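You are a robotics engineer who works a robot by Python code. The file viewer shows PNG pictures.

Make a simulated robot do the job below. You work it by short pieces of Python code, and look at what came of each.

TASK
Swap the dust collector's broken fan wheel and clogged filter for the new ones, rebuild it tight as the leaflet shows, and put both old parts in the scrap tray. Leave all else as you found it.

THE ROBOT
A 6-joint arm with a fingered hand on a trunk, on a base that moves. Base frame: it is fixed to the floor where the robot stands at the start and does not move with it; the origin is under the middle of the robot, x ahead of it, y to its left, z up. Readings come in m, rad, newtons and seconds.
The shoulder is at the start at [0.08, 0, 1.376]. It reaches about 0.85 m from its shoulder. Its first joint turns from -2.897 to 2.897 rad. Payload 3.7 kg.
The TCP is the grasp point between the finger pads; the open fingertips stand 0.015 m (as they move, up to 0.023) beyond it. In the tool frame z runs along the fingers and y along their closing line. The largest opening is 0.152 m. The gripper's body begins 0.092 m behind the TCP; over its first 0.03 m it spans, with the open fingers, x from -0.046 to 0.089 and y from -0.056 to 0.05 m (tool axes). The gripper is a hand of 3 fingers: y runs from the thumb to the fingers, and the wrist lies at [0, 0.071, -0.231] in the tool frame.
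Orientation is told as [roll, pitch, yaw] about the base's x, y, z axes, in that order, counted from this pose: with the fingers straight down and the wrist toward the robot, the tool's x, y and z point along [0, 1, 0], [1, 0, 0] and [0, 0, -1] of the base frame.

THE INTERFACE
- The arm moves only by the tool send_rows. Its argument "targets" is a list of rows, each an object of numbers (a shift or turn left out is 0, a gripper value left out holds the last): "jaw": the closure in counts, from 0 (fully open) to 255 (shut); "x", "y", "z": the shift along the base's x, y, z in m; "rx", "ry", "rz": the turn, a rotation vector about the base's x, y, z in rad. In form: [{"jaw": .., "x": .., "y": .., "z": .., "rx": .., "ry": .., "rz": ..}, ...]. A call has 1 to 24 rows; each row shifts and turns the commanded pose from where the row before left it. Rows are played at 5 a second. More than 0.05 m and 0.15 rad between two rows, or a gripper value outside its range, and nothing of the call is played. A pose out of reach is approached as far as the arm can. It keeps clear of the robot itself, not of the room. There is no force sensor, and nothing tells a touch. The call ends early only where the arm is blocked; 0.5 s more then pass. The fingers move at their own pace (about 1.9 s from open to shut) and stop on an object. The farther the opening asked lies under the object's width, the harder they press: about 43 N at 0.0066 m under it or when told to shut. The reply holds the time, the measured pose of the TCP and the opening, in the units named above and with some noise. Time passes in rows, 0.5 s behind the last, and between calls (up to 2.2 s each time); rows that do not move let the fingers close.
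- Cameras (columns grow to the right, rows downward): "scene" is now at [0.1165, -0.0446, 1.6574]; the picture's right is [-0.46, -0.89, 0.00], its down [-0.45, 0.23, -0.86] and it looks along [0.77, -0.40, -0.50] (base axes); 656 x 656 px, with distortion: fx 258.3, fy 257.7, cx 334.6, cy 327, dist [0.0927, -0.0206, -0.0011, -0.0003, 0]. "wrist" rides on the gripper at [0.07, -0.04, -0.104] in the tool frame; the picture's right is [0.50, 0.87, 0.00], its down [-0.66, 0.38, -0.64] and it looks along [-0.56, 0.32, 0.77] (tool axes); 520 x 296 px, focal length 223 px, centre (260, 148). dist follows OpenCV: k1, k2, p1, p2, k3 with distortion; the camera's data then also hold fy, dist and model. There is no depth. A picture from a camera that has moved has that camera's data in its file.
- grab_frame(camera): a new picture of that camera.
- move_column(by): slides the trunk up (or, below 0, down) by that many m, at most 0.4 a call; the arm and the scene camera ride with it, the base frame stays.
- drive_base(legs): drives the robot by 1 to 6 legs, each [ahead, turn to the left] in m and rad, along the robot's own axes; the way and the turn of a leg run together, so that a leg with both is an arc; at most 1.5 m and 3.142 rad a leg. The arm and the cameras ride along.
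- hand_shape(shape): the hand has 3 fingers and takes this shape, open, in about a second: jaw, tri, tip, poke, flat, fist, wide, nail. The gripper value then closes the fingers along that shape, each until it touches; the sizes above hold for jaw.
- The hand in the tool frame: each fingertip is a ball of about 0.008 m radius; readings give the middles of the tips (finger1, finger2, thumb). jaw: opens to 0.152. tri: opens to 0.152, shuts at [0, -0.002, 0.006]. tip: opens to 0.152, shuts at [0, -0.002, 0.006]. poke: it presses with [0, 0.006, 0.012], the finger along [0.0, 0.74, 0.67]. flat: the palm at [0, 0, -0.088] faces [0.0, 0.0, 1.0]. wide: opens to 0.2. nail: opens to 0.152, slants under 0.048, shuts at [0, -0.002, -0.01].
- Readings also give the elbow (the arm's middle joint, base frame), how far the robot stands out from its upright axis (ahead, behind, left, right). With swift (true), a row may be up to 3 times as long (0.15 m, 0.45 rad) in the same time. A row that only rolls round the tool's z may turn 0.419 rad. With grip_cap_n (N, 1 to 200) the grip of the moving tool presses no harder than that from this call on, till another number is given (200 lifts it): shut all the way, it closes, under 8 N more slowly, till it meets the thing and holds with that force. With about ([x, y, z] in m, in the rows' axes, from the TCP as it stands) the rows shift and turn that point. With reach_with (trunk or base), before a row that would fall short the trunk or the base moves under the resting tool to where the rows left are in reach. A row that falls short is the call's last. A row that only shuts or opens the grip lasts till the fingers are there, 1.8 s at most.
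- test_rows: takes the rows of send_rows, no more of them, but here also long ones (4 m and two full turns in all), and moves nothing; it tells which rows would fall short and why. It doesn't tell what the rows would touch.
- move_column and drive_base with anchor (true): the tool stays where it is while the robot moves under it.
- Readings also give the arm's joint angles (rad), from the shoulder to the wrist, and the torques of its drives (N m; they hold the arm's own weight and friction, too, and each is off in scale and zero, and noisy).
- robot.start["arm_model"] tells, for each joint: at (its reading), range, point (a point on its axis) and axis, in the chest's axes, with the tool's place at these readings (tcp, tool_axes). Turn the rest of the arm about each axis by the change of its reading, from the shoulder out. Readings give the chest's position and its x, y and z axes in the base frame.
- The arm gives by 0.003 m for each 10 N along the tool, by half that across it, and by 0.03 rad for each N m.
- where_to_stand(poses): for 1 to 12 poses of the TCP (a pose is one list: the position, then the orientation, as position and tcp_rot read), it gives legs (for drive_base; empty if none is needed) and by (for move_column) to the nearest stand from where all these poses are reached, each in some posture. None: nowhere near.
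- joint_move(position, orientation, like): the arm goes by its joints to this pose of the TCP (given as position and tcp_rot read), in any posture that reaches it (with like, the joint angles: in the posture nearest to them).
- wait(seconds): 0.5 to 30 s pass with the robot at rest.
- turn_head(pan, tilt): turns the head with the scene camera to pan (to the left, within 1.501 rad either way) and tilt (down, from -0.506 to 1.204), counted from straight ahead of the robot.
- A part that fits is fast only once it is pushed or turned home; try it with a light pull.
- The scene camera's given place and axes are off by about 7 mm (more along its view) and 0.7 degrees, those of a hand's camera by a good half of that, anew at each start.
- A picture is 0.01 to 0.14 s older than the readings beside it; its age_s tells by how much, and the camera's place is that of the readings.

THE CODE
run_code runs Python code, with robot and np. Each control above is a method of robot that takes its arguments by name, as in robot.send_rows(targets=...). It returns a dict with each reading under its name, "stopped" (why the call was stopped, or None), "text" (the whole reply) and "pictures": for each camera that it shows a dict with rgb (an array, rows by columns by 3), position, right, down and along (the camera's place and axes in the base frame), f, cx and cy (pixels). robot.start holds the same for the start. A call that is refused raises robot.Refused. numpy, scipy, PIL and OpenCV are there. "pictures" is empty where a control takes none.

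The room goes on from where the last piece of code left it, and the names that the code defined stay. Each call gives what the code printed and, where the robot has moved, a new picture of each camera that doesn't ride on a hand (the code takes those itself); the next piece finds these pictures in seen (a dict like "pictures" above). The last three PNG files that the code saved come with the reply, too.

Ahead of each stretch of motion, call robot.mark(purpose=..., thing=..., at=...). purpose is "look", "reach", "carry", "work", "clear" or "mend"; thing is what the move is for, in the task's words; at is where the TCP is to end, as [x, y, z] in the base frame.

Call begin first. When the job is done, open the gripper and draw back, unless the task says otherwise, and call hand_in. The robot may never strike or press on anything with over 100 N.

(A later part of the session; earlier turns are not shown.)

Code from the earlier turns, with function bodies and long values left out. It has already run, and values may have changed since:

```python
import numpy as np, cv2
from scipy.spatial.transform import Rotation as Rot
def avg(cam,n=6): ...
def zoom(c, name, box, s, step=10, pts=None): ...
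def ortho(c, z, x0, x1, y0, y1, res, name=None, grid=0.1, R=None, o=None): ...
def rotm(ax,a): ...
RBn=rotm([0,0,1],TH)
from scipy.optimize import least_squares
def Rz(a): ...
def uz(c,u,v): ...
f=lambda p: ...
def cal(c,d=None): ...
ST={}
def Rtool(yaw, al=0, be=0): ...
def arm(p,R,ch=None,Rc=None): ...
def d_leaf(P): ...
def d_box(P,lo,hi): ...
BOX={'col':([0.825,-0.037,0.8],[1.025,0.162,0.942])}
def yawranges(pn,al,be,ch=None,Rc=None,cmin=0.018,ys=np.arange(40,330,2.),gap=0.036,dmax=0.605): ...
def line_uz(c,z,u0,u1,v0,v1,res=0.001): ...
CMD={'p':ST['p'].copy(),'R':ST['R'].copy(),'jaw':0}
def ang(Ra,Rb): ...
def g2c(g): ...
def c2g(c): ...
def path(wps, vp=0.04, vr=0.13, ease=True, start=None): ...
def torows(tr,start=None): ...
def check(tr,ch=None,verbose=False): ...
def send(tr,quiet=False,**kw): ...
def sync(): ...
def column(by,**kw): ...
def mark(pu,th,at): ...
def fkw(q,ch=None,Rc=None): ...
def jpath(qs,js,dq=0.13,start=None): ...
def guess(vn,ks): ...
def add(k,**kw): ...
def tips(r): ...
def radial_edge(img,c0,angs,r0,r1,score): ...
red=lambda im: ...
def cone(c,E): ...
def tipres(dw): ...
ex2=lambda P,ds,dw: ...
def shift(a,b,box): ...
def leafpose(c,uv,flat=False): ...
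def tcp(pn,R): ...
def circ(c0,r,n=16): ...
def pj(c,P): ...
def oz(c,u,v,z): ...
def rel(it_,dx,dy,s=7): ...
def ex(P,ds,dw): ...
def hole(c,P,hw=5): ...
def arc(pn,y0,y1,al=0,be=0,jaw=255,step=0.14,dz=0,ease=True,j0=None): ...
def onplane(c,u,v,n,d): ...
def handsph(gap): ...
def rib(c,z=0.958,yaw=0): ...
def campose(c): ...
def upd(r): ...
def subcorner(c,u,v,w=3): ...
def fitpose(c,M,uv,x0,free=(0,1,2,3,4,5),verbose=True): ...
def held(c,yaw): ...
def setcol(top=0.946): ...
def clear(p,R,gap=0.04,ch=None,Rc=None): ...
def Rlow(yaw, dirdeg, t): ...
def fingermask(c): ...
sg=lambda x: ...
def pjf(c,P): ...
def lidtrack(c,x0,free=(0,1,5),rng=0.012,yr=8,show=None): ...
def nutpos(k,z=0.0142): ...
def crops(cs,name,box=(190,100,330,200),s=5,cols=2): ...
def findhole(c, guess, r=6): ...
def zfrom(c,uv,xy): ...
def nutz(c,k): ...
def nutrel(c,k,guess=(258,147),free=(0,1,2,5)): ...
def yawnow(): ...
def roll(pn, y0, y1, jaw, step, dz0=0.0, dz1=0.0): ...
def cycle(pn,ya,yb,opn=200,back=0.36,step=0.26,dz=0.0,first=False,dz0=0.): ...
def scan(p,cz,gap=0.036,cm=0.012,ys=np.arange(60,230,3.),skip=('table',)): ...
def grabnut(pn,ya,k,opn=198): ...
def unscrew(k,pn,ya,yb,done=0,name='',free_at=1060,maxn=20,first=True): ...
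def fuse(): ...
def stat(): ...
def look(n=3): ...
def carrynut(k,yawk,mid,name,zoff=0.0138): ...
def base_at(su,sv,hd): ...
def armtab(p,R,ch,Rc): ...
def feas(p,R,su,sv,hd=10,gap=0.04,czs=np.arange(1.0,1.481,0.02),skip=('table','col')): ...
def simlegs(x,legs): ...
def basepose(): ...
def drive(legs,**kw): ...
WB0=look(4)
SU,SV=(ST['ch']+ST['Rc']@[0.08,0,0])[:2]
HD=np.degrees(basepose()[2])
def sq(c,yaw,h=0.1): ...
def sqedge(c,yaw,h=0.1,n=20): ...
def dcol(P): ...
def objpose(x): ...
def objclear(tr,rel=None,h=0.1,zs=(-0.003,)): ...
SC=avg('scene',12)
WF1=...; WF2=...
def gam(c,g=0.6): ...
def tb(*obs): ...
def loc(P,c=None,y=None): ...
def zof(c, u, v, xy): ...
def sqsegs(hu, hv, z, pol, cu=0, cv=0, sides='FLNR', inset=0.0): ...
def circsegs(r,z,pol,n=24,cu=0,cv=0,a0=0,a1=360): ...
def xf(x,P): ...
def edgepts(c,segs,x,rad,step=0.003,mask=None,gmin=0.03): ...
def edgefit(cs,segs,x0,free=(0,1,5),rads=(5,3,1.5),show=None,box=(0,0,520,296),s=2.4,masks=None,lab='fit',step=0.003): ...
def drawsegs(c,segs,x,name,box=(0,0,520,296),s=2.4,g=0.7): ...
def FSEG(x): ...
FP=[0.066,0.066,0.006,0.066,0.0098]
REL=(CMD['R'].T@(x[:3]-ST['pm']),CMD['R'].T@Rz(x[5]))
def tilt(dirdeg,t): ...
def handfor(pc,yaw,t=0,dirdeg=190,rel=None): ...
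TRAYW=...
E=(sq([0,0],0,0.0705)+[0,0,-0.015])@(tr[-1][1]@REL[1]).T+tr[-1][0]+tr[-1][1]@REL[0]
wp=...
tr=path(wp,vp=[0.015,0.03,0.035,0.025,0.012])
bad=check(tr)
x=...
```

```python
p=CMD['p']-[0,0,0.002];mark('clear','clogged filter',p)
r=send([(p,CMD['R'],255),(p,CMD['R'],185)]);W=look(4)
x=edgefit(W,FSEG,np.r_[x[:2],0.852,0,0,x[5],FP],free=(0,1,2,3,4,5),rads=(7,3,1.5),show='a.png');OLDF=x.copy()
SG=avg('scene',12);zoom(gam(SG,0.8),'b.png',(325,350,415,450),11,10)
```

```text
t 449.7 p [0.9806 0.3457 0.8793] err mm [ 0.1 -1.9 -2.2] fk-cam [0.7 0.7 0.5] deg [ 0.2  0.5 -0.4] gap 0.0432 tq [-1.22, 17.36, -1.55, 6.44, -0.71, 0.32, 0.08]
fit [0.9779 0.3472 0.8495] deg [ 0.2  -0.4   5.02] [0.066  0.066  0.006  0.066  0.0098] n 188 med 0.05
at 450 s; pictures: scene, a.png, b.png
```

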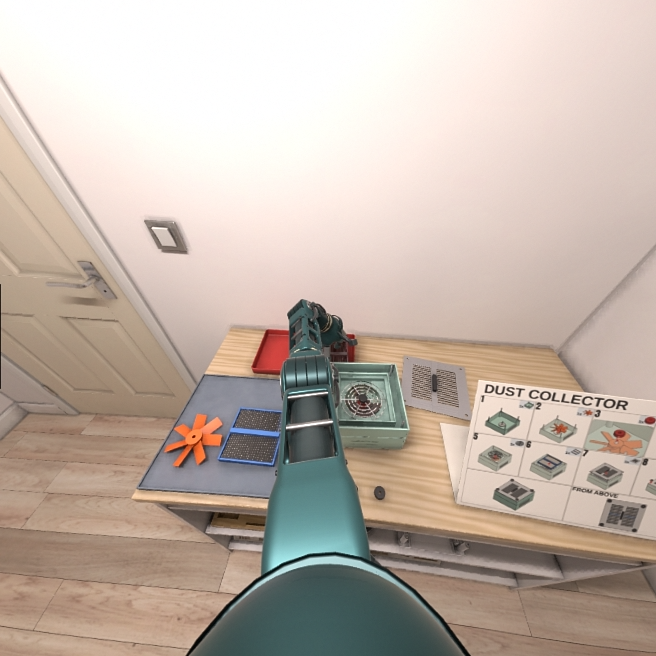

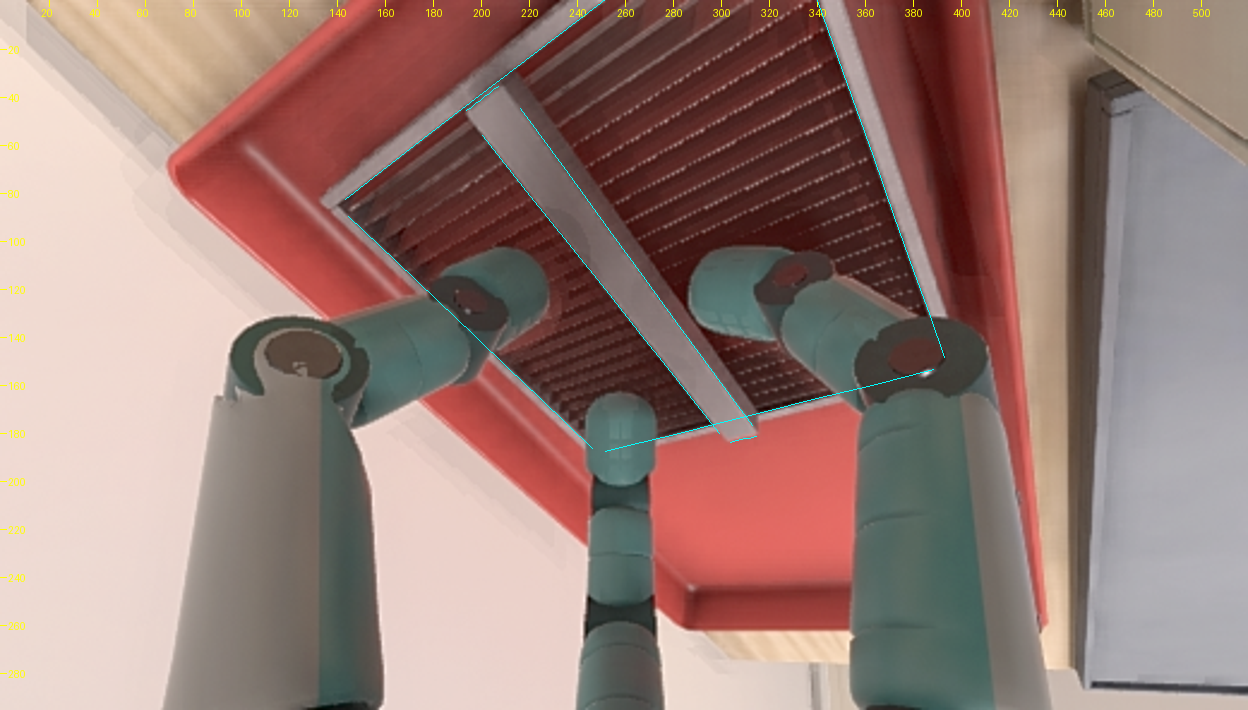

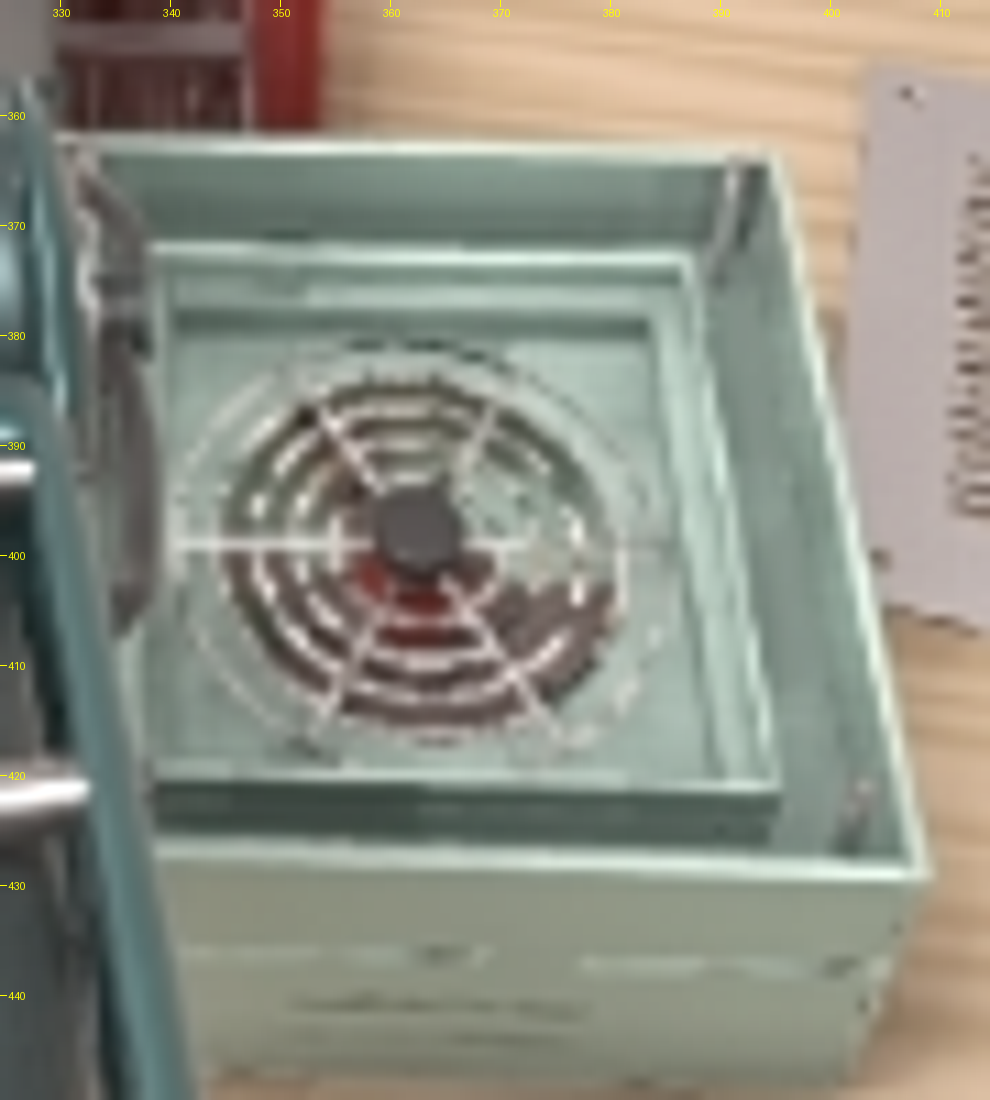

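```python
p0=CMD['p'].copy();mark('reach','guard',[0.777,0.228,0.92])
tr=path([(p0+[-0.004,0,0.05],CMD['R'],185),([0.93,0.32,0.985],Rlow(132,184,6),185),([0.85,0.26,0.99],Rlow(145,184,2),188),([0.779,0.23,0.98],Rtool(152),190),([0.778,0.23,0.95],Rtool(154),190)],vp=[0.03,0.045,0.045,0.04,0.02])
bad=check(tr)
k=int(np.argmin([np.linalg.norm(t[0]-[0.82,0.245,0.99]) for t in tr]))+1;print(k,tr[k-1][0])
if not bad:
    r=send(tr[:k]);WG1=look(6);r=send(path([([0.781,0.231,0.975],Rtool(152),190),tr[-1]],vp=[0.03,0.02]));WG2=look(6)
    zoom(gam(WG1,.8),'a.png',(150,0,520,220),3.5,20);zoom(gam(WG2,.8),'b.png',(80,0,440,240),3.6,20)
```

```text
rows 11 bad [] d 0.386..0.598 maxdq 0.27 {'armleaf': (0.225, 10), 'handleaf': (0.128, 8), 'wall': (0.086, 0), 'table': (0.039, 0), 'col': (-0.009, 9), 'armcol': (0.038, 5), 'tN': (0.044, 0), 'tF': (0.078, 0), 'tR': (0.057, 0), 'tL': (0.199, 0)}
7 [0.83848713 0.25424986 0.98972161]
t 451.7 p [0.8388 0.2504 0.987 ] err mm [ 0.3 -3.8 -2.7] fk-cam [-1.5  1.   0.2] deg [-0.   0.3 -0.1] gap 0.0399 tq [-1.12, 13.94, -1.52, 5.33, -0.41, 0.57, 0.05]
t 453.1 p [0.7782 0.2288 0.9495] err mm [ 0.2 -1.2 -0.5] fk-cam [0.3 1.1 1.2] deg [-0.2  0.5 -0.3] gap 0.0399 tq [-0.64, 10.76, -1.86, 5.88, -0.27, 0.64, -0.05]
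at 453 s; pictures: scene, a.png, b.png
```

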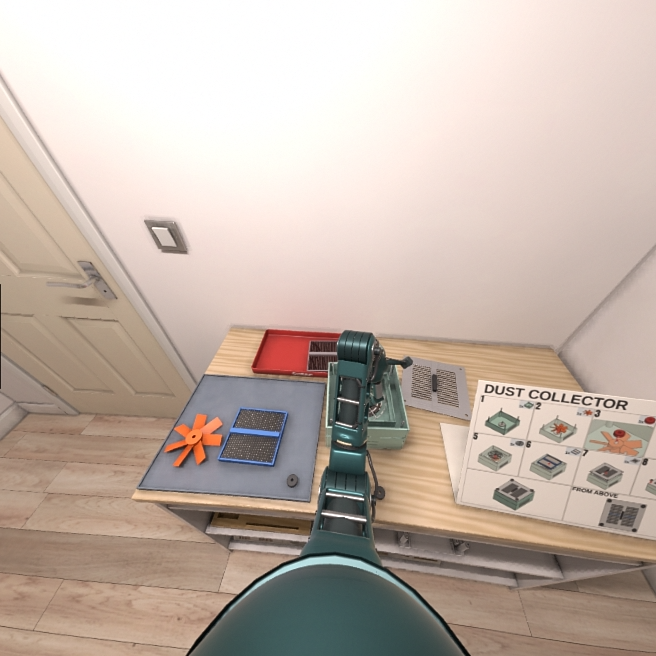

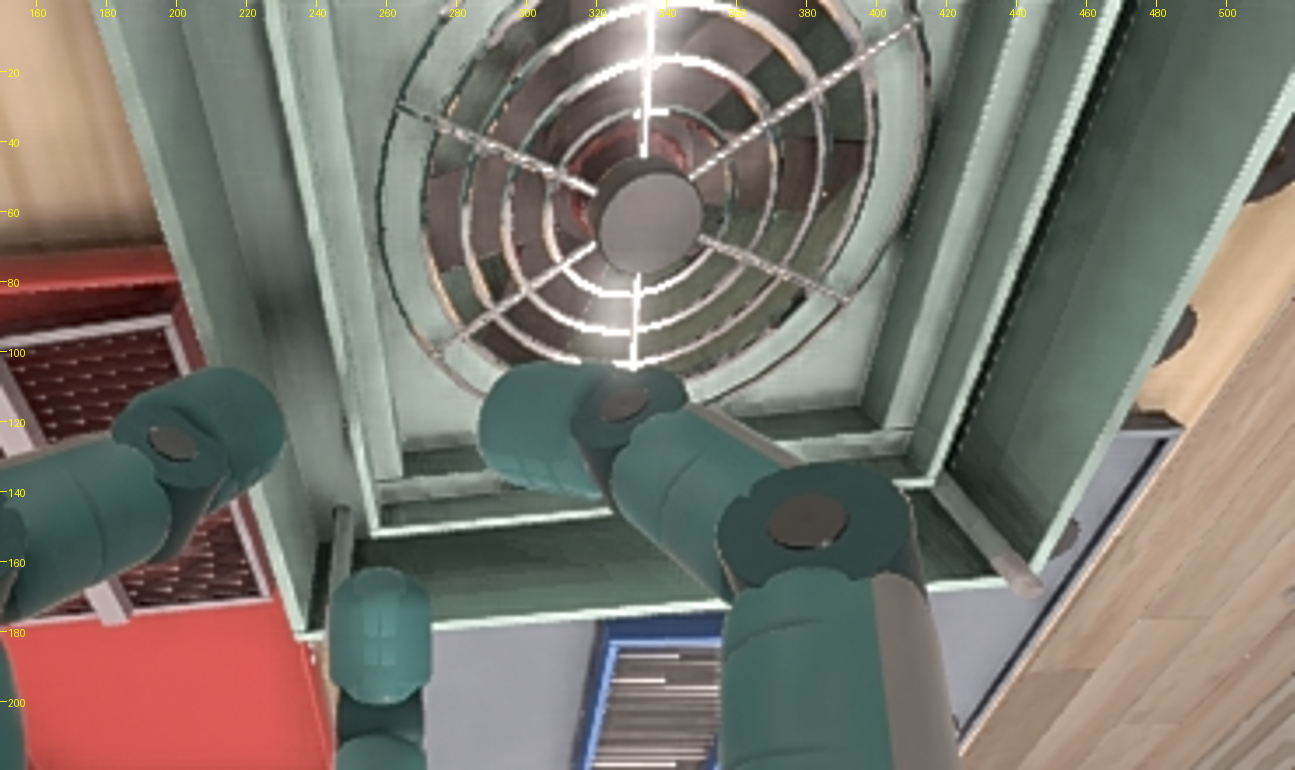

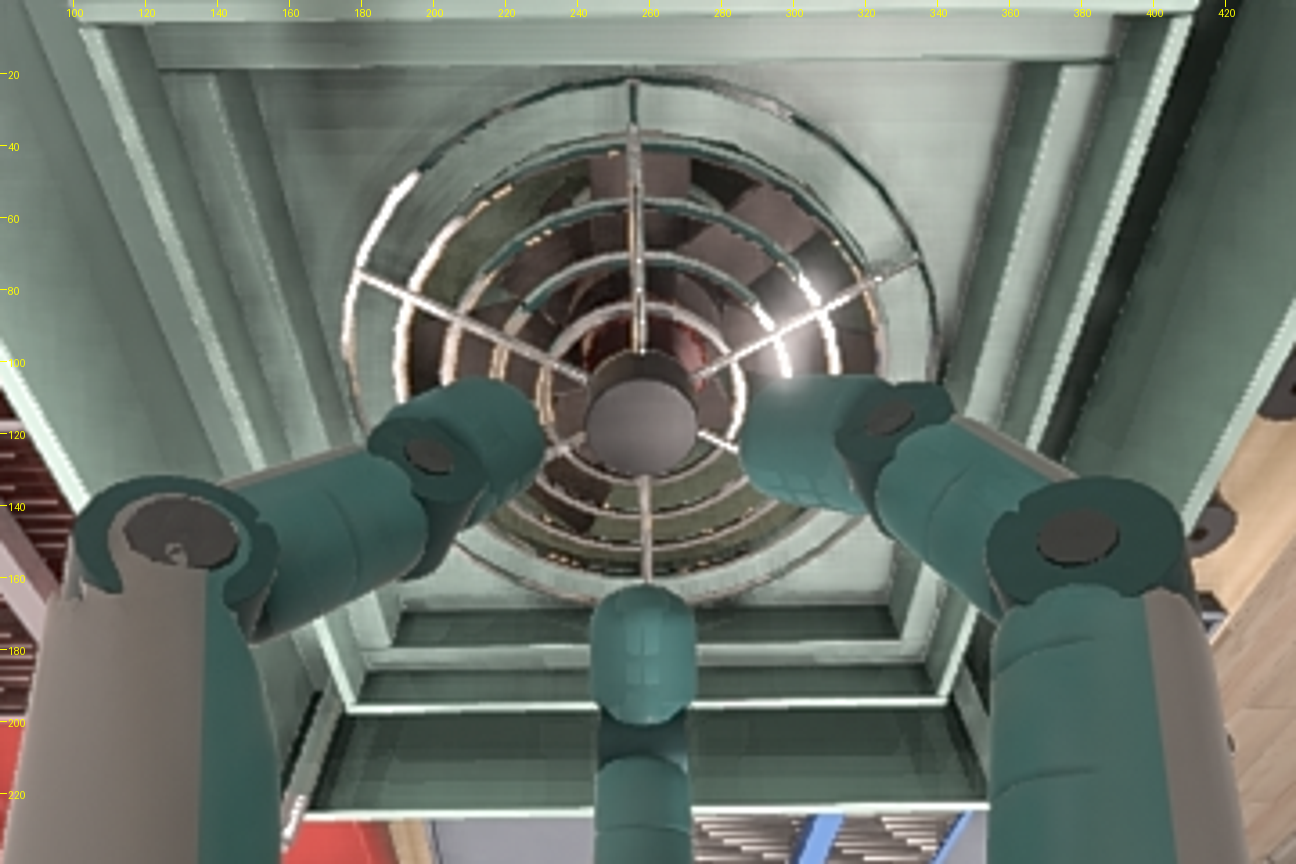

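```python
for n,o in {'knobtop':[(WG1,335.3,63),(WG2,257.8,118.3)],'spokeFL':[(WG1,274,101),(WG2,0,0)][:1]+[(WG1,274,101)],
 'spokeFR':[(WG1,263.3,29.5),(WG2,179,75)],'spokeNR':[(WG1,411.5,5),(WG2,334.5,71.5)],
 'collarFLout':[(WG1,255.7,152),(WG2,175.5,198.3)],'collarNLout':[(WG1,416.5,138.3),(WG2,342.5,195.3)],'ledgeNLin':[(WG1,402.5,122.5),(WG2,329.5,177.7)],'floorNLin':[(WG1,395.5,116),(WG2,326.5,168)],'ledgeFLin':[(WG1,264.3,135.5),(WG2,188.5,179)],'floorFLin':[(WG1,264.7,124.5),(WG2,191,169.7)],'hFL':[(WG1,234,182.3),(WG2,158.5,227.5)]}.items():
    if n=='spokeFL': continue
    P,res=tb(*o);print(n,np.round(P,4),np.round(loc(P),4),res)
zoom(gam(WG2,.7),'a.png',(215,75,300,145),14,10);zoom(gam(WG1,.7),'b.png',(295,25,380,95),14,10)
```

```text
knobtop [0.7787 0.2263 0.9178] [ 0.0017 -0.0026  0.9178] [array([0.5, 0.5]), array([-0.5, -0.6])]
spokeFR [0.833  0.2014 0.9084] [ 0.0541 -0.0312  0.9084] [array([0.4, 0.5]), array([-0.4, -0.6])]
spokeNR [0.7288 0.1929 0.9071] [-0.0504 -0.0323  0.9071] [array([0.6, 0.6]), array([-0.5, -0.7])]
collarFLout [0.8452 0.2995 0.935 ] [0.0733 0.0657 0.935 ] [array([0.8, 0.8]), array([-0.8, -0.9])]
collarNLout [0.699  0.2944 0.93  ] [-0.0729  0.0711  0.93  ] [array([0.9, 0.5]), array([-0.7, -0.6])]
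ledgeNLin [0.7113 0.2828 0.9205] [-0.0615  0.0586  0.9205] [array([0.4, 0.3]), array([-0.4, -0.3])]
floorNLin [0.7095 0.286  0.9048] [-0.0631  0.062   0.9048] [array([0.6, 0.4]), array([-0.5, -0.5])]
ledgeFLin [0.837  0.2926 0.9189] [0.0646 0.0594 0.9189] [array([0.6, 0.6]), array([-0.7, -0.7])]
floorFLin [0.8352 0.2833 0.9152] [0.0622 0.0502 0.9152] [array([1.6, 1.5]), array([-1.6, -1.7])]
hFL [0.87   0.3419 0.9365] [0.1011 0.1062 0.9365] [array([2.4, 2. ]), array([-2.5, -2.4])]
at 453 s; pictures: a.png, b.png
```

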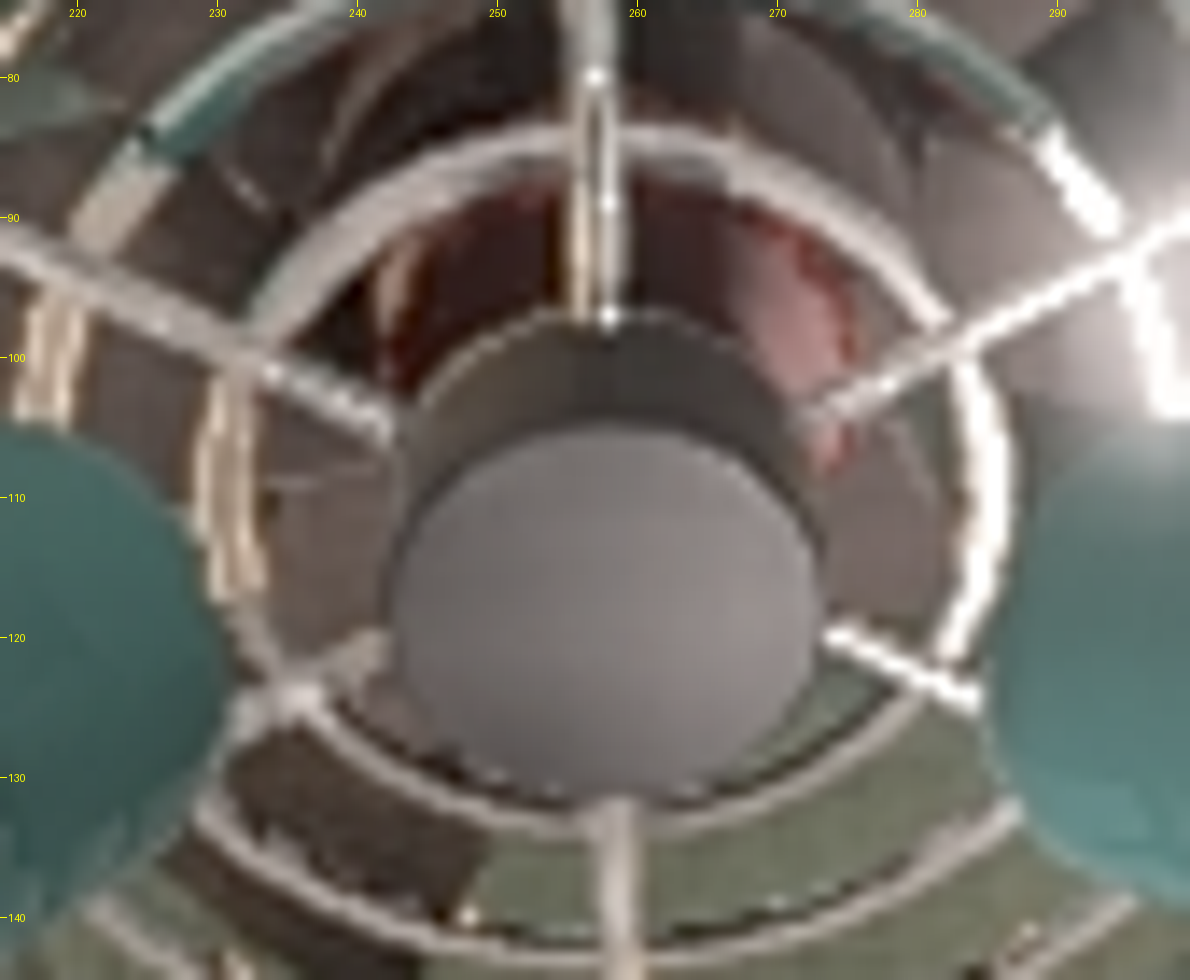

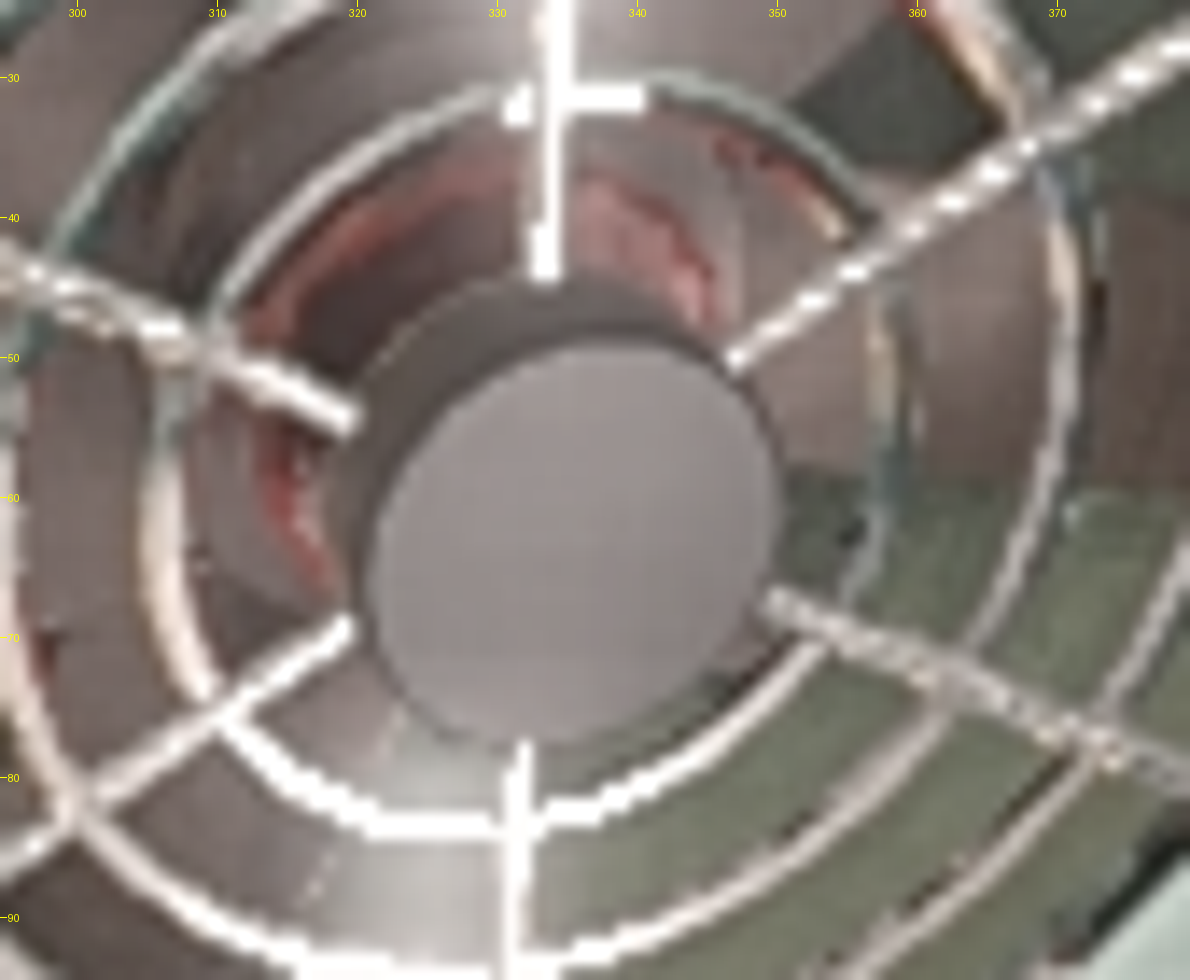

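```python
def ptfit(views,model,p0,sig=0.001,fixed={}):
    # views: [(c,{name:(u,v)})]; model(name,params)->point in the object's frame; per-view shifts are allowed
    keys=[k for k in p0 if k not in fixed];y0=np.r_[[p0[k] for k in keys],np.zeros(4*len(views))]
    def res(y):
        P=dict(zip(keys,y));P.update(fixed);o=[]
        for i,(c,D) in enumerate(views):
            d=y[len(keys)+4*i:len(keys)+4*i+4]
            for n,uv in D.items(): o+=list((pj(c,Rz(P['yaw']+d[3])@model(n,P)+[P['u'],P['v'],P['z']]+d[:3])[0]-uv)/0.5)
            o+=list(d[:3]/sig)+[d[3]/0.003]
        return o
    s=least_squares(res,y0,x_scale=0.001,loss='soft_l1');P=dict(zip(keys,s.x));P.update(fixed)
    print({k:round(float(v),4) for k,v in P.items()});print(np.round(s.x[len(keys):].reshape(-1,4)*1e3,1));i=0
    for c,D in views:
        print({n:np.round(s.fun[i+2*j:i+2*j+2]*.5,1).tolist() for j,n in enumerate(D)});i+=2*len(D)+4
    return P
SG_={'FR':(1,-1),'FL':(1,1),'NL':(-1,1),'NR':(-1,-1)}
def hmodel(n,P):
    k,c=n.split('_')
    if k=='knob': return np.array([P['gu'],P['gv'],P['zk']])
    if k=='spoke':
        a={'FR':-30,'NR':-150,'FL':30,'NL':150,'R':-90}[c];a=np.radians(a)+P['ga'];return np.array([P['gu']+P['rg']*np.cos(a),P['gv']+P['rg']*np.sin(a),P['zg']])
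    s=SG_[c];h,z={'h':(P['a'],0),'hi':(P['ai'],0),'hif':(P['ai'],P['zf']),'c':(P['c'],P['zc']),'ci':(P['ci'],P['zc']),'cf':(P['c'],P['zf']),'l':(P['l'],P['zl']),'lo':(P['ci'],P['zl']),'lf':(P['l'],P['zf']),'s':(P['s'],P['zs'])}[k]
    return np.array([s[0]*h+(P['su'] if k=='s' else 0),s[1]*h+(P['sv'] if k=='s' else 0),z])
V=[(WF1,dict(h_NR=(479.5,7),h_FL=(289,230),h_NL=(458.3,195.7),hi_NR=(471,17),c_NR=(420,57),ci_NR=(416.5,62),c_NL=(424,179),c_FR=(245.3,126.3),cf_NR=(404,46),s_NR=(466.5,47.5),s_FL=(296,232.5),s_NL=(452.5,202.5))),
(WF2,dict(h_FR=(81.5,64),h_NL=(436,162),hi_FR=(90,67.5),hif_FR=(120,47.3),c_FR=(143.5,70.5),s_FR=(99,82.5),s_FL=(241.5,211.5),s_NL=(424.5,170))),
(WG1,dict(knob_=(335.3,63),spoke_FR=(263.3,29.5),spoke_NR=(411.5,5),spoke_FL=(274,101),spoke_NL=(392,85),c_FL=(255.7,152),c_NL=(416.5,138.3),l_NL=(402.5,122.5),lf_NL=(395.5,116),l_FL=(264.3,135.5),lf_FL=(264.7,124.5),h_FL=(234,182.3),s_NL=(443,167.5))),
(WG2,dict(knob_=(257.8,118.3),spoke_FR=(179,75),spoke_NR=(334.5,71.5),spoke_R=(255,22),c_FL=(175.5,198.3),c_NL=(342.5,195.3),l_NL=(329.5,177.7),lf_NL=(326.5,168),l_FL=(188.5,179),lf_FL=(191,169.7),l_NR=(374,17.3),l_FR=(139.5,19),lo_NR=(388.5,16.5),lo_FR=(123.5,19),ci_NR=(406,3.5),ci_FR=(108,7)))]
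HP=ptfit(V,hmodel,dict(u=0.777,v=0.228,z=0.9427,yaw=0.073,a=0.0995,ai=0.0955,c=0.075,ci=0.072,l=0.063,zc=-0.016,zl=-0.027,zf=-0.039,s=0.087,zs=0.012,su=0,sv=0,gu=0,gv=0,zk=-0.026,rg=0.06,zg=-0.036,ga=0))
```

```text
{'u': 0.7773, 'v': 0.2278, 'z': 0.941, 'yaw': 0.0715, 'a': 0.1004, 'ai': 0.0965, 'c': 0.0748, 'ci': 0.0719, 'l': 0.0649, 'zc': -0.0138, 'zl': -0.0276, 'zf': -0.0394, 's': 0.0869, 'zs': 0.0138, 'su': -0.0006, 'sv': 0.0008, 'gu': 0.0003, 'gv': 0.001, 'zk': -0.029, 'rg': 0.0617, 'zg': -0.0379, 'ga': 0.0171}
[[-0.2 -0.6  0.3  0.5]
 [ 0.   0.2 -0.5  1.6]
 [-0.2 -0.3 -1.  -3.1]
 [ 0.4  0.8  1.4  0.3]]
{'h_NR': [-0.0, -0.2], 'h_FL': [0.1, -0.1], 'h_NL': [-0.6, -0.1], 'hi_NR': [-0.2, -0.0], 'c_NR': [0.5, 0.3], 'ci_NR': [-0.1, 0.4], 'c_NL': [0.8, -0.6], 'c_FR': [-0.1, -0.1], 'cf_NR': [1.2, 0.2], 's_NR': [-0.1, -0.3], 's_FL': [0.1, 0.7], 's_NL': [-0.4, 0.1]}
{'h_FR': [-0.1, 0.7], 'h_NL': [0.2, 0.4], 'hi_FR': [-0.3, -0.5], 'hif_FR': [0.3, -0.4], 'c_FR': [-0.1, 0.4], 's_FR': [0.2, -0.3], 's_FL': [0.2, 0.3], 's_NL': [-0.4, -0.3]}
{'knob_': [-0.3, 0.1], 'spoke_FR': [0.1, -0.2], 'spoke_NR': [0.0, -0.4], 'spoke_FL': [-1.2, -0.3], 'spoke_NL': [0.2, 0.3], 'c_FL': [0.3, 0.6], 'c_NL': [-0.5, -0.0], 'l_NL': [-1.7, -0.3], 'lf_NL': [-0.2, -0.5], 'l_FL': [0.4, -0.0], 'lf_FL': [0.0, 4.2], 'h_FL': [0.6, -0.1], 's_NL': [0.6, 0.9]}
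{'knob_': [0.1, 0.0], 'spoke_FR': [0.1, 0.2], 'spoke_NR': [-0.1, -0.3], 'spoke_R': [0.0, 0.6], 'c_FL': [1.1, -0.5], 'c_NL': [-1.0, 0.5], 'l_NL': [-0.4, -0.4], 'lf_NL': [-0.5, 0.2], 'l_FL': [0.2, -0.1], 'lf_FL': [0.6, 0.0], 'l_NR': [0.6, -0.2], 'l_FR': [-0.2, -0.2], 'lo_NR': [3.4, -14.5], 'lo_FR': [-2.0, -15.1], 'ci_NR': [-1.0, 2.4], 'ci_FR': [0.2, 1.0]}
at 453 s; pictures: none, as the robot has not moved
```

```python
CC=np.array([HP['u'],HP['v']]);CY=HP['yaw'];setcol(0.955)
for c in [(0.615,0.095),(0.97,0.18),(0.80,0.66)]:
    for y in (60,80,100,120,135,150): print(c,y,feas([*c,0.85],Rtool(y),SU,SV,HD))
def KSEG(x): return circsegs(x[6],0,1,n=14,a0=-190,a1=10)
XK=edgefit(WG2,KSEG,[0.778,0.229,0.9134,0,0,0,0.011],free=(0,1,6),rads=(3,2,1),step=0.001,show='a.png',box=(215,75,300,145),s=12,masks=[None])
print(oz(WG2,257.8,118.3,0.9134),oz(WG2,257.8,104.8,0.9134),oz(WG2,257.8,131.6,0.9134),oz(WG2,242.5,118.3,0.9134),oz(WG2,273,118.3,0.9134),ST['pm'])
print('knob foot',zof(WG2,257.5,96.5,oz(WG2,257.8,104.8,0.9134)[:2]))
ortho(cal(SC),0.835,0.5,0.72,-0.05,0.45,0.0005,'b.png',0.02,R=RBn,o=np.zeros(3))
```

```text
(0.615, 0.095) 60 1.36-1.48
(0.615, 0.095) 80 1.28-1.48
(0.615, 0.095) 100 1.24-1.48
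(0.615, 0.095) 120 1.22-1.48
(0.615, 0.095) 135 1.24-1.48
(0.615, 0.095) 150    --    
(0.97, 0.18) 60    --    
(0.97, 0.18) 80    --    
(0.97, 0.18) 100    --    
(0.97, 0.18) 120    --    
(0.97, 0.18) 135 1.18-1.20
(0.97, 0.18) 150 1.20-1.24
(0.8, 0.66) 60    --    
(0.8, 0.66) 80    --    
(0.8, 0.66) 100    --    
(0.8, 0.66) 120    --    
(0.8, 0.66) 135 1.06-1.10
(0.8, 0.66) 150 1.00-1.22
fit [0.7779 0.2293 0.9134] deg [0. 0. 0.] [0.0111] n 28 med 0.08
[0.77809029 0.22951778 0.9134    ] [0.77877798 0.21823512 0.9134    ] [0.77734876 0.24168391 0.9134    ] [0.78947949 0.23020447 0.9134    ] [0.76675552 0.22883437 0.9134    ] [0.77823334 0.22876305 0.94953103]
knob foot (np.float64(0.9006), np.float64(0.2))
at 453 s; pictures: a.png, b.png
```

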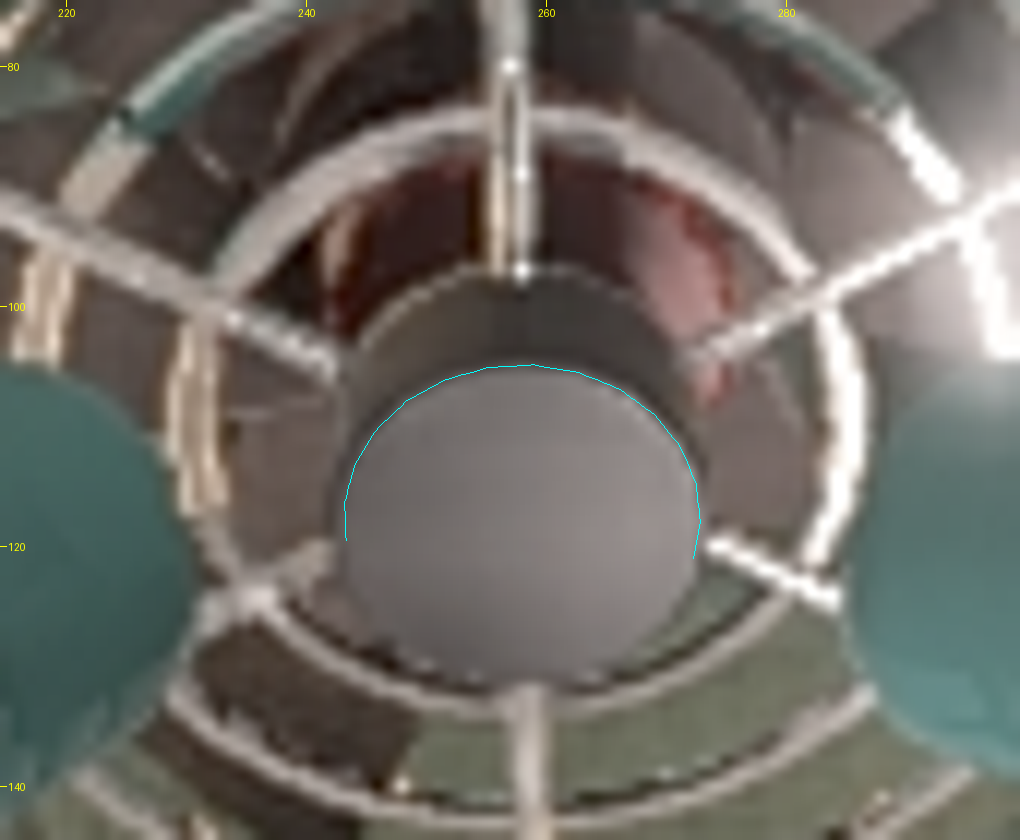

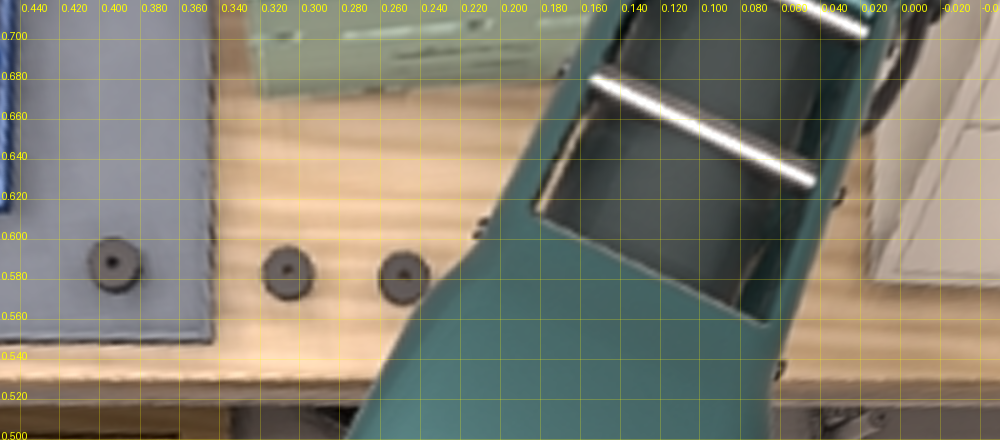

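```python
pg=np.array([0.778,0.2305,0.9183]);Rg=Rtool(154);mark('reach','guard',pg)
r=send(path([(pg,Rg,198)],vp=0.009));W=look(4)
XK=edgefit(W,KSEG,[0.778,0.2293,0.9134,0,0,0,0.0111],free=(0,1),rads=(3,2,1),step=0.001,show='a.png',box=(200,90,320,200),s=9,masks=[None]);print(XK[:3]-ST['pm'],r['fingertips'])
```

```text
t 454.6 p [0.7774 0.2278 0.9205] err mm [-0.6 -2.7  2.2] fk-cam [-0.6  0.2  1.2] deg [-0.3  0.2 -0.4] gap 0.0346 tq [-1.54, 8.02, -1.68, 3.51, -0.05, 0.47, 0.14]
fit [0.7774 0.2271 0.9134] deg [0. 0. 0.] [0.0111] n 28 med 0.07
[-4.05965332e-05 -6.53555911e-04 -7.14888878e-03] [[0.0208, 0.0118, 0.0057], [-0.021, 0.0122, 0.0045], [-0.0001, -0.0242, 0.006]]
at 455 s; pictures: scene, a.png
```

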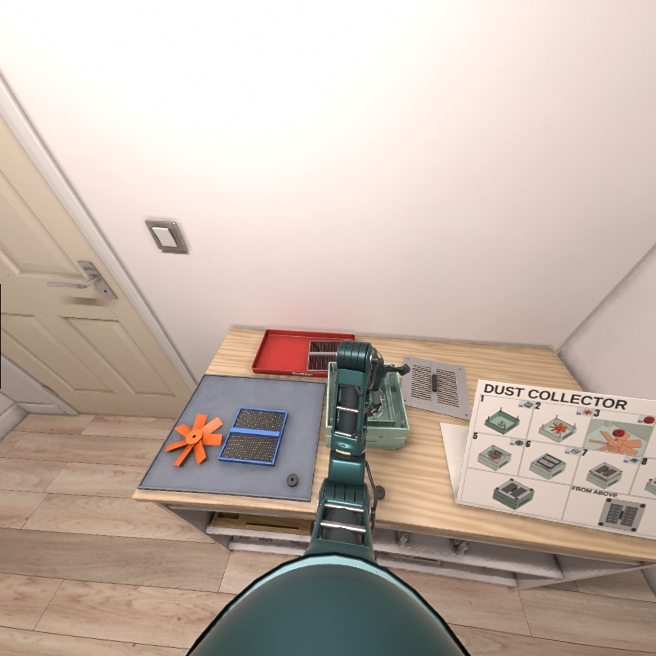

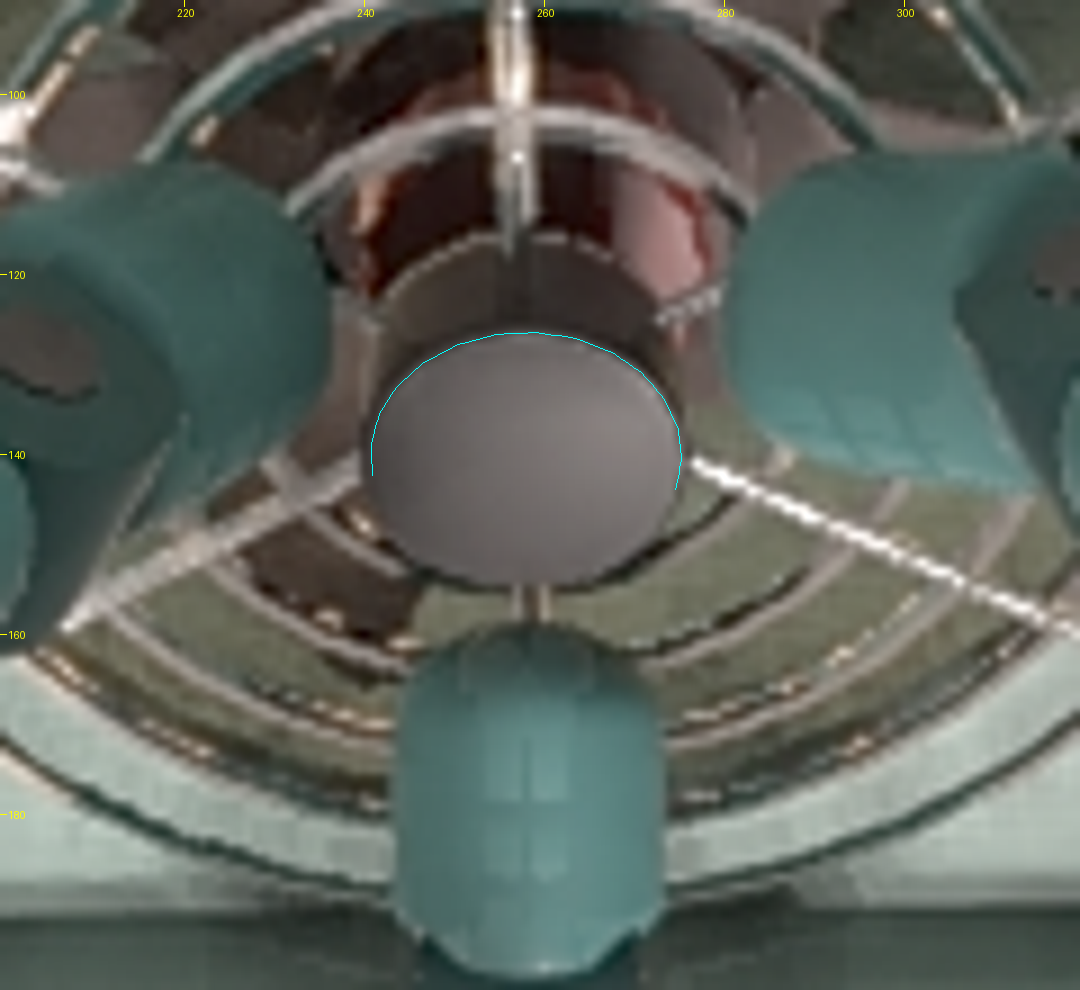

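```python
W0=W
r=send([(pg,Rg,255)]*3,grip_cap_n=8);print(r['fingertips']);W1=look(3)
mark('carry','guard',[0.612,0.092,0.85])
r=send(path([(pg+[0,0,0.022],Rg,255)],vp=0.006));print(r['fingertips']);W2=look(3)
crops([W0,W1,W2],'a.png',box=(150,20,370,220),s=3,cols=2)
```

```text
t 455.7 p [0.7789 0.2282 0.9212] err mm [ 0.9 -2.3  2.9] fk-cam [ 0.1  1.2 -0.9] deg [-0.3 -0.  -0.4] gap 0.0197 tq [-1.84, 6.09, -1.61, 2.77, 0.11, -0.12, 0.05]
[[0.0164, 0.009, 0.0069], [-0.014, 0.0081, 0.0059], [0.0002, -0.0174, 0.0063]]
t 457.0 p [0.7773 0.2292 0.9374] err mm [-0.7 -1.3 -2.9] fk-cam [ 0.  -1.2 -1.6] deg [-0.2  0.6 -0.4] gap 0.0196 tq [-1.16, 11.45, -1.68, 5.55, -0.3, 0.64, -0.01]
[[0.0164, 0.009, 0.0069], [-0.015, 0.0086, 0.0043], [-0.0004, -0.0159, 0.0064]]
at 457 s; pictures: scene, a.png
```

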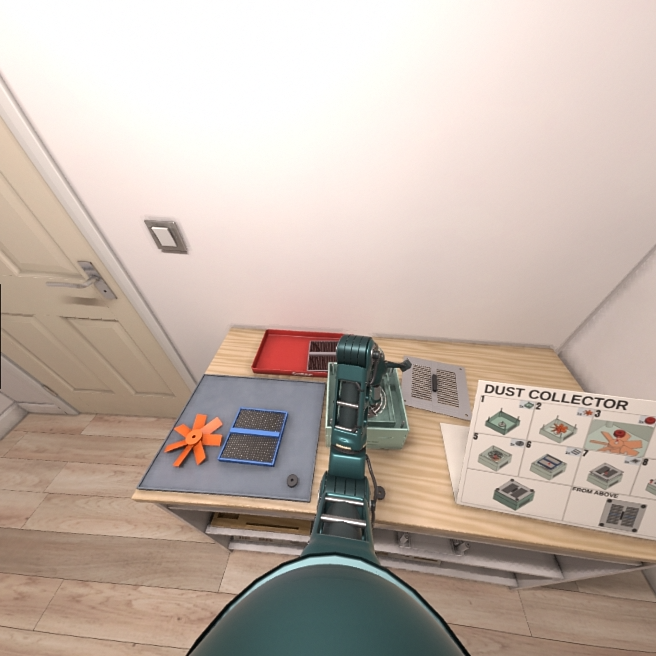

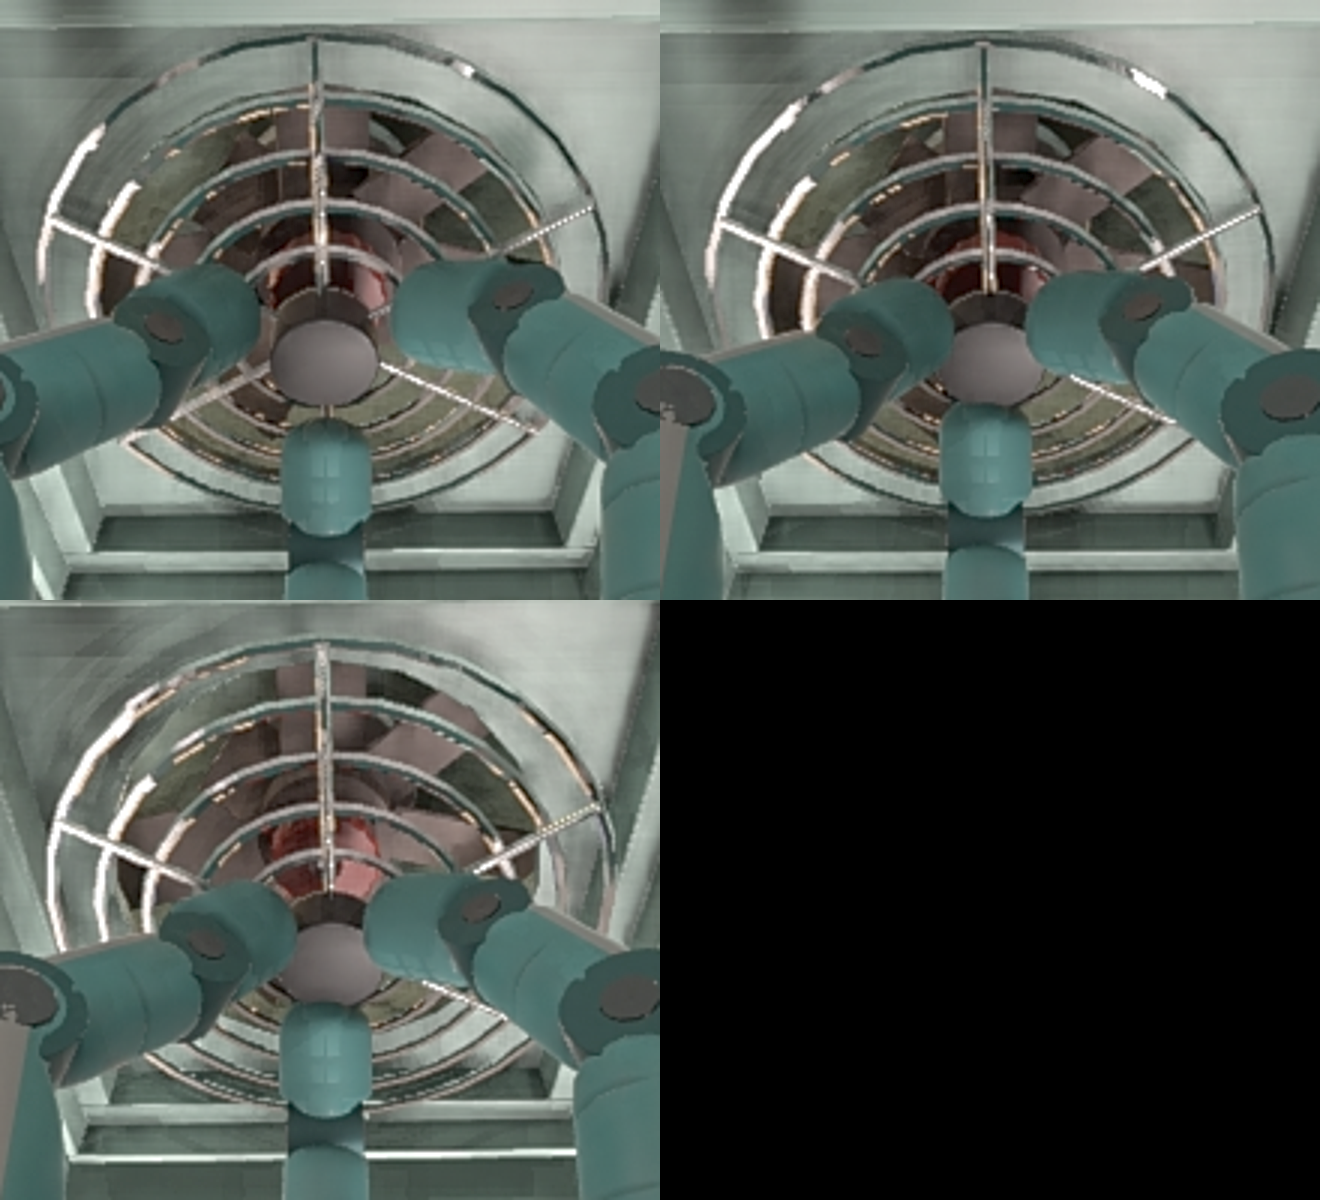

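```python
GP=np.array([0.607,0.091,0.8525])
REL=(np.array([0,0,0.019]),np.eye(3))
def ringclear(tr,dz,rad):
    m={};a=np.linspace(0,6.28,40)
    for i,(p,R,j) in enumerate(tr):
        E=np.c_[rad*np.cos(a),rad*np.sin(a),np.full(40,dz)]@R.T+p
        o={'leaf':d_leaf(E).min(),'col':dcol(E).min(),'wall':1.10-E[:,0].max(),'low':E[:,2].min()}
        for k,b in BOX.items(): o[k]=d_box(E,*b).min()
        for k in o: m[k]=min(m.get(k,(9,0)),(round(float(o[k]),3),i))
    print('obj',m)
for lean in (0,3,6,9):
    tr=path([([0.776,0.228,0.985],Rlow(152,180,lean/2),255),([0.70,0.16,0.995],Rlow(144,170,lean),255),([0.612,0.095,0.98],Rlow(133,150,lean),255),(GP+[0,0,0.06],Rtool(128),255),(GP+[0,0,0.01],Rtool(128),255),(GP,Rtool(128),255)],vp=[0.02,0.035,0.035,0.03,0.02,0.006])
    bad=check(tr);ringclear(tr[3:],0.019,0.063)
    if not bad: break
```

```text
rows 16 bad [4, 5, 6, 7, 8, 9] d 0.269..0.390 maxdq 0.15 {'armleaf': (0.155, 14), 'handleaf': (0.037, 11), 'wall': (0.27, 0), 'table': (0.003, 15), 'col': (-0.009, 0), 'armcol': (0.054, 2), 'tN': (0.129, 0), 'tF': (0.284, 0), 'tR': (0.129, 0), 'tL': (0.351, 0)}
obj {'leaf': (0.019, 8), 'col': (0.013, 4), 'wall': (0.282, 0), 'low': (0.834, 12), 'tN': (0.137, 0), 'tF': (0.285, 0), 'tR': (0.137, 0), 'tL': (0.361, 0)}
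rows 16 bad [4, 5, 6, 7, 8, 9] d 0.259..0.389 maxdq 0.13 {'armleaf': (0.155, 14), 'handleaf': (0.037, 11), 'wall': (0.271, 0), 'table': (0.003, 15), 'col': (-0.009, 0), 'armcol': (0.057, 0), 'tN': (0.129, 0), 'tF': (0.284, 0), 'tR': (0.129, 0), 'tL': (0.351, 0)}
obj {'leaf': (0.019, 8), 'col': (0.015, 0), 'wall': (0.281, 0), 'low': (0.834, 12), 'tN': (0.139, 0), 'tF': (0.285, 0), 'tR': (0.139, 0), 'tL': (0.361, 0)}
rows 16 bad [5, 6, 7, 8] d 0.249..0.388 maxdq 0.12 {'armleaf': (0.155, 14), 'handleaf': (0.037, 11), 'wall': (0.272, 0), 'table': (0.003, 15), 'col': (-0.009, 0), 'armcol': (0.058, 0), 'tN': (0.129, 0), 'tF': (0.284, 0), 'tR': (0.129, 0), 'tL': (0.351, 0)}
obj {'leaf': (0.019, 8), 'col': (0.013, 0), 'wall': (0.281, 0), 'low': (0.834, 12), 'tN': (0.14, 0), 'tF': (0.286, 0), 'tR': (0.14, 0), 'tL': (0.361, 0)}
rows 16 bad [6, 7, 8] d 0.240..0.387 maxdq 0.13 {'armleaf': (0.155, 14), 'handleaf': (0.037, 11), 'wall': (0.272, 0), 'table': (0.003, 15), 'col': (-0.009, 0), 'armcol': (0.058, 0), 'tN': (0.13, 0), 'tF': (0.285, 0), 'tR': (0.129, 0), 'tL': (0.352, 0)}
obj {'leaf': (0.019, 8), 'col': (0.01, 0), 'wall': (0.28, 0), 'low': (0.834, 12), 'tN': (0.142, 0), 'tF': (0.286, 0), 'tR': (0.142, 0), 'tL': (0.361, 0)}
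at 457 s; pictures: none, as the robot has not moved
```

```python
for dz in (0.05,0.06,0.07):
    st=(CMD['p']+[0,0,dz],CMD['R'],255)
    tr=path([([0.70,0.16,0.995],Rtool(144),255),([0.612,0.095,0.98],Rtool(133),255),(GP+[0,0,0.06],Rtool(128),255),(GP+[0,0,0.01],Rtool(128),255),(GP,Rtool(128),255)],vp=[0.035,0.035,0.03,0.02,0.006],start=st)
    bad=check(tr,ST['ch']+[0,0,dz]);ringclear(tr,0.019,0.063)
    if not bad: break
print(dz,bad)
if not bad:
    column(dz)
    tr=path([([0.70,0.16,0.995],Rtool(144),255),([0.612,0.095,0.98],Rtool(133),255),(GP+[0,0,0.06],Rtool(128),255),(GP+[0,0,0.01],Rtool(128),255),(GP+[0,0,0.001],Rtool(128),255)],vp=[0.035,0.035,0.03,0.02,0.006])
    r=send(tr);W=look(3);print(r['fingertips']);zoom(W,'a.png',(0,0,520,296),2.4,20)
```

```text
rows 14 bad [] d 0.287..0.383 maxdq 0.14 {'armleaf': (0.155, 12), 'handleaf': (0.037, 9), 'wall': (0.282, 0), 'table': (0.003, 13), 'col': (0.023, 0), 'armcol': (0.093, 0), 'tN': (0.168, 0), 'tF': (0.313, 0), 'tR': (0.167, 0), 'tL': (0.381, 0)}
obj {'leaf': (0.019, 9), 'col': (0.013, 5), 'wall': (0.271, 0), 'low': (0.834, 13), 'tN': (0.131, 0), 'tF': (0.275, 0), 'tR': (0.131, 0), 'tL': (0.349, 0)}
0.05 []
t 458.2 p [0.777  0.2296 0.9871] err mm [-1.  -0.9 -2.9] fk-cam [0.5 2.1 0.5] deg [-0.2  0.5 -0.5] gap 0.0196 tq [-1.39, 11.77, -1.66, 5.84, -0.31, 0.62, -0.08]
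t 461.5 p [0.6058 0.09   0.8528] err mm [-1.2 -1.  -0.7] fk-cam [-0.2  2.6  0.4] deg [ 0.3  0.2 -0.1] gap 0.0188 tq [-1.14, 4.62, -1.3, 6.72, -0.35, 0.7, 0.03]
[[0.0164, 0.009, 0.0069], [-0.0152, 0.0088, 0.0059], [-0.0004, -0.0159, 0.0064]]
at 462 s; pictures: scene, a.png
```

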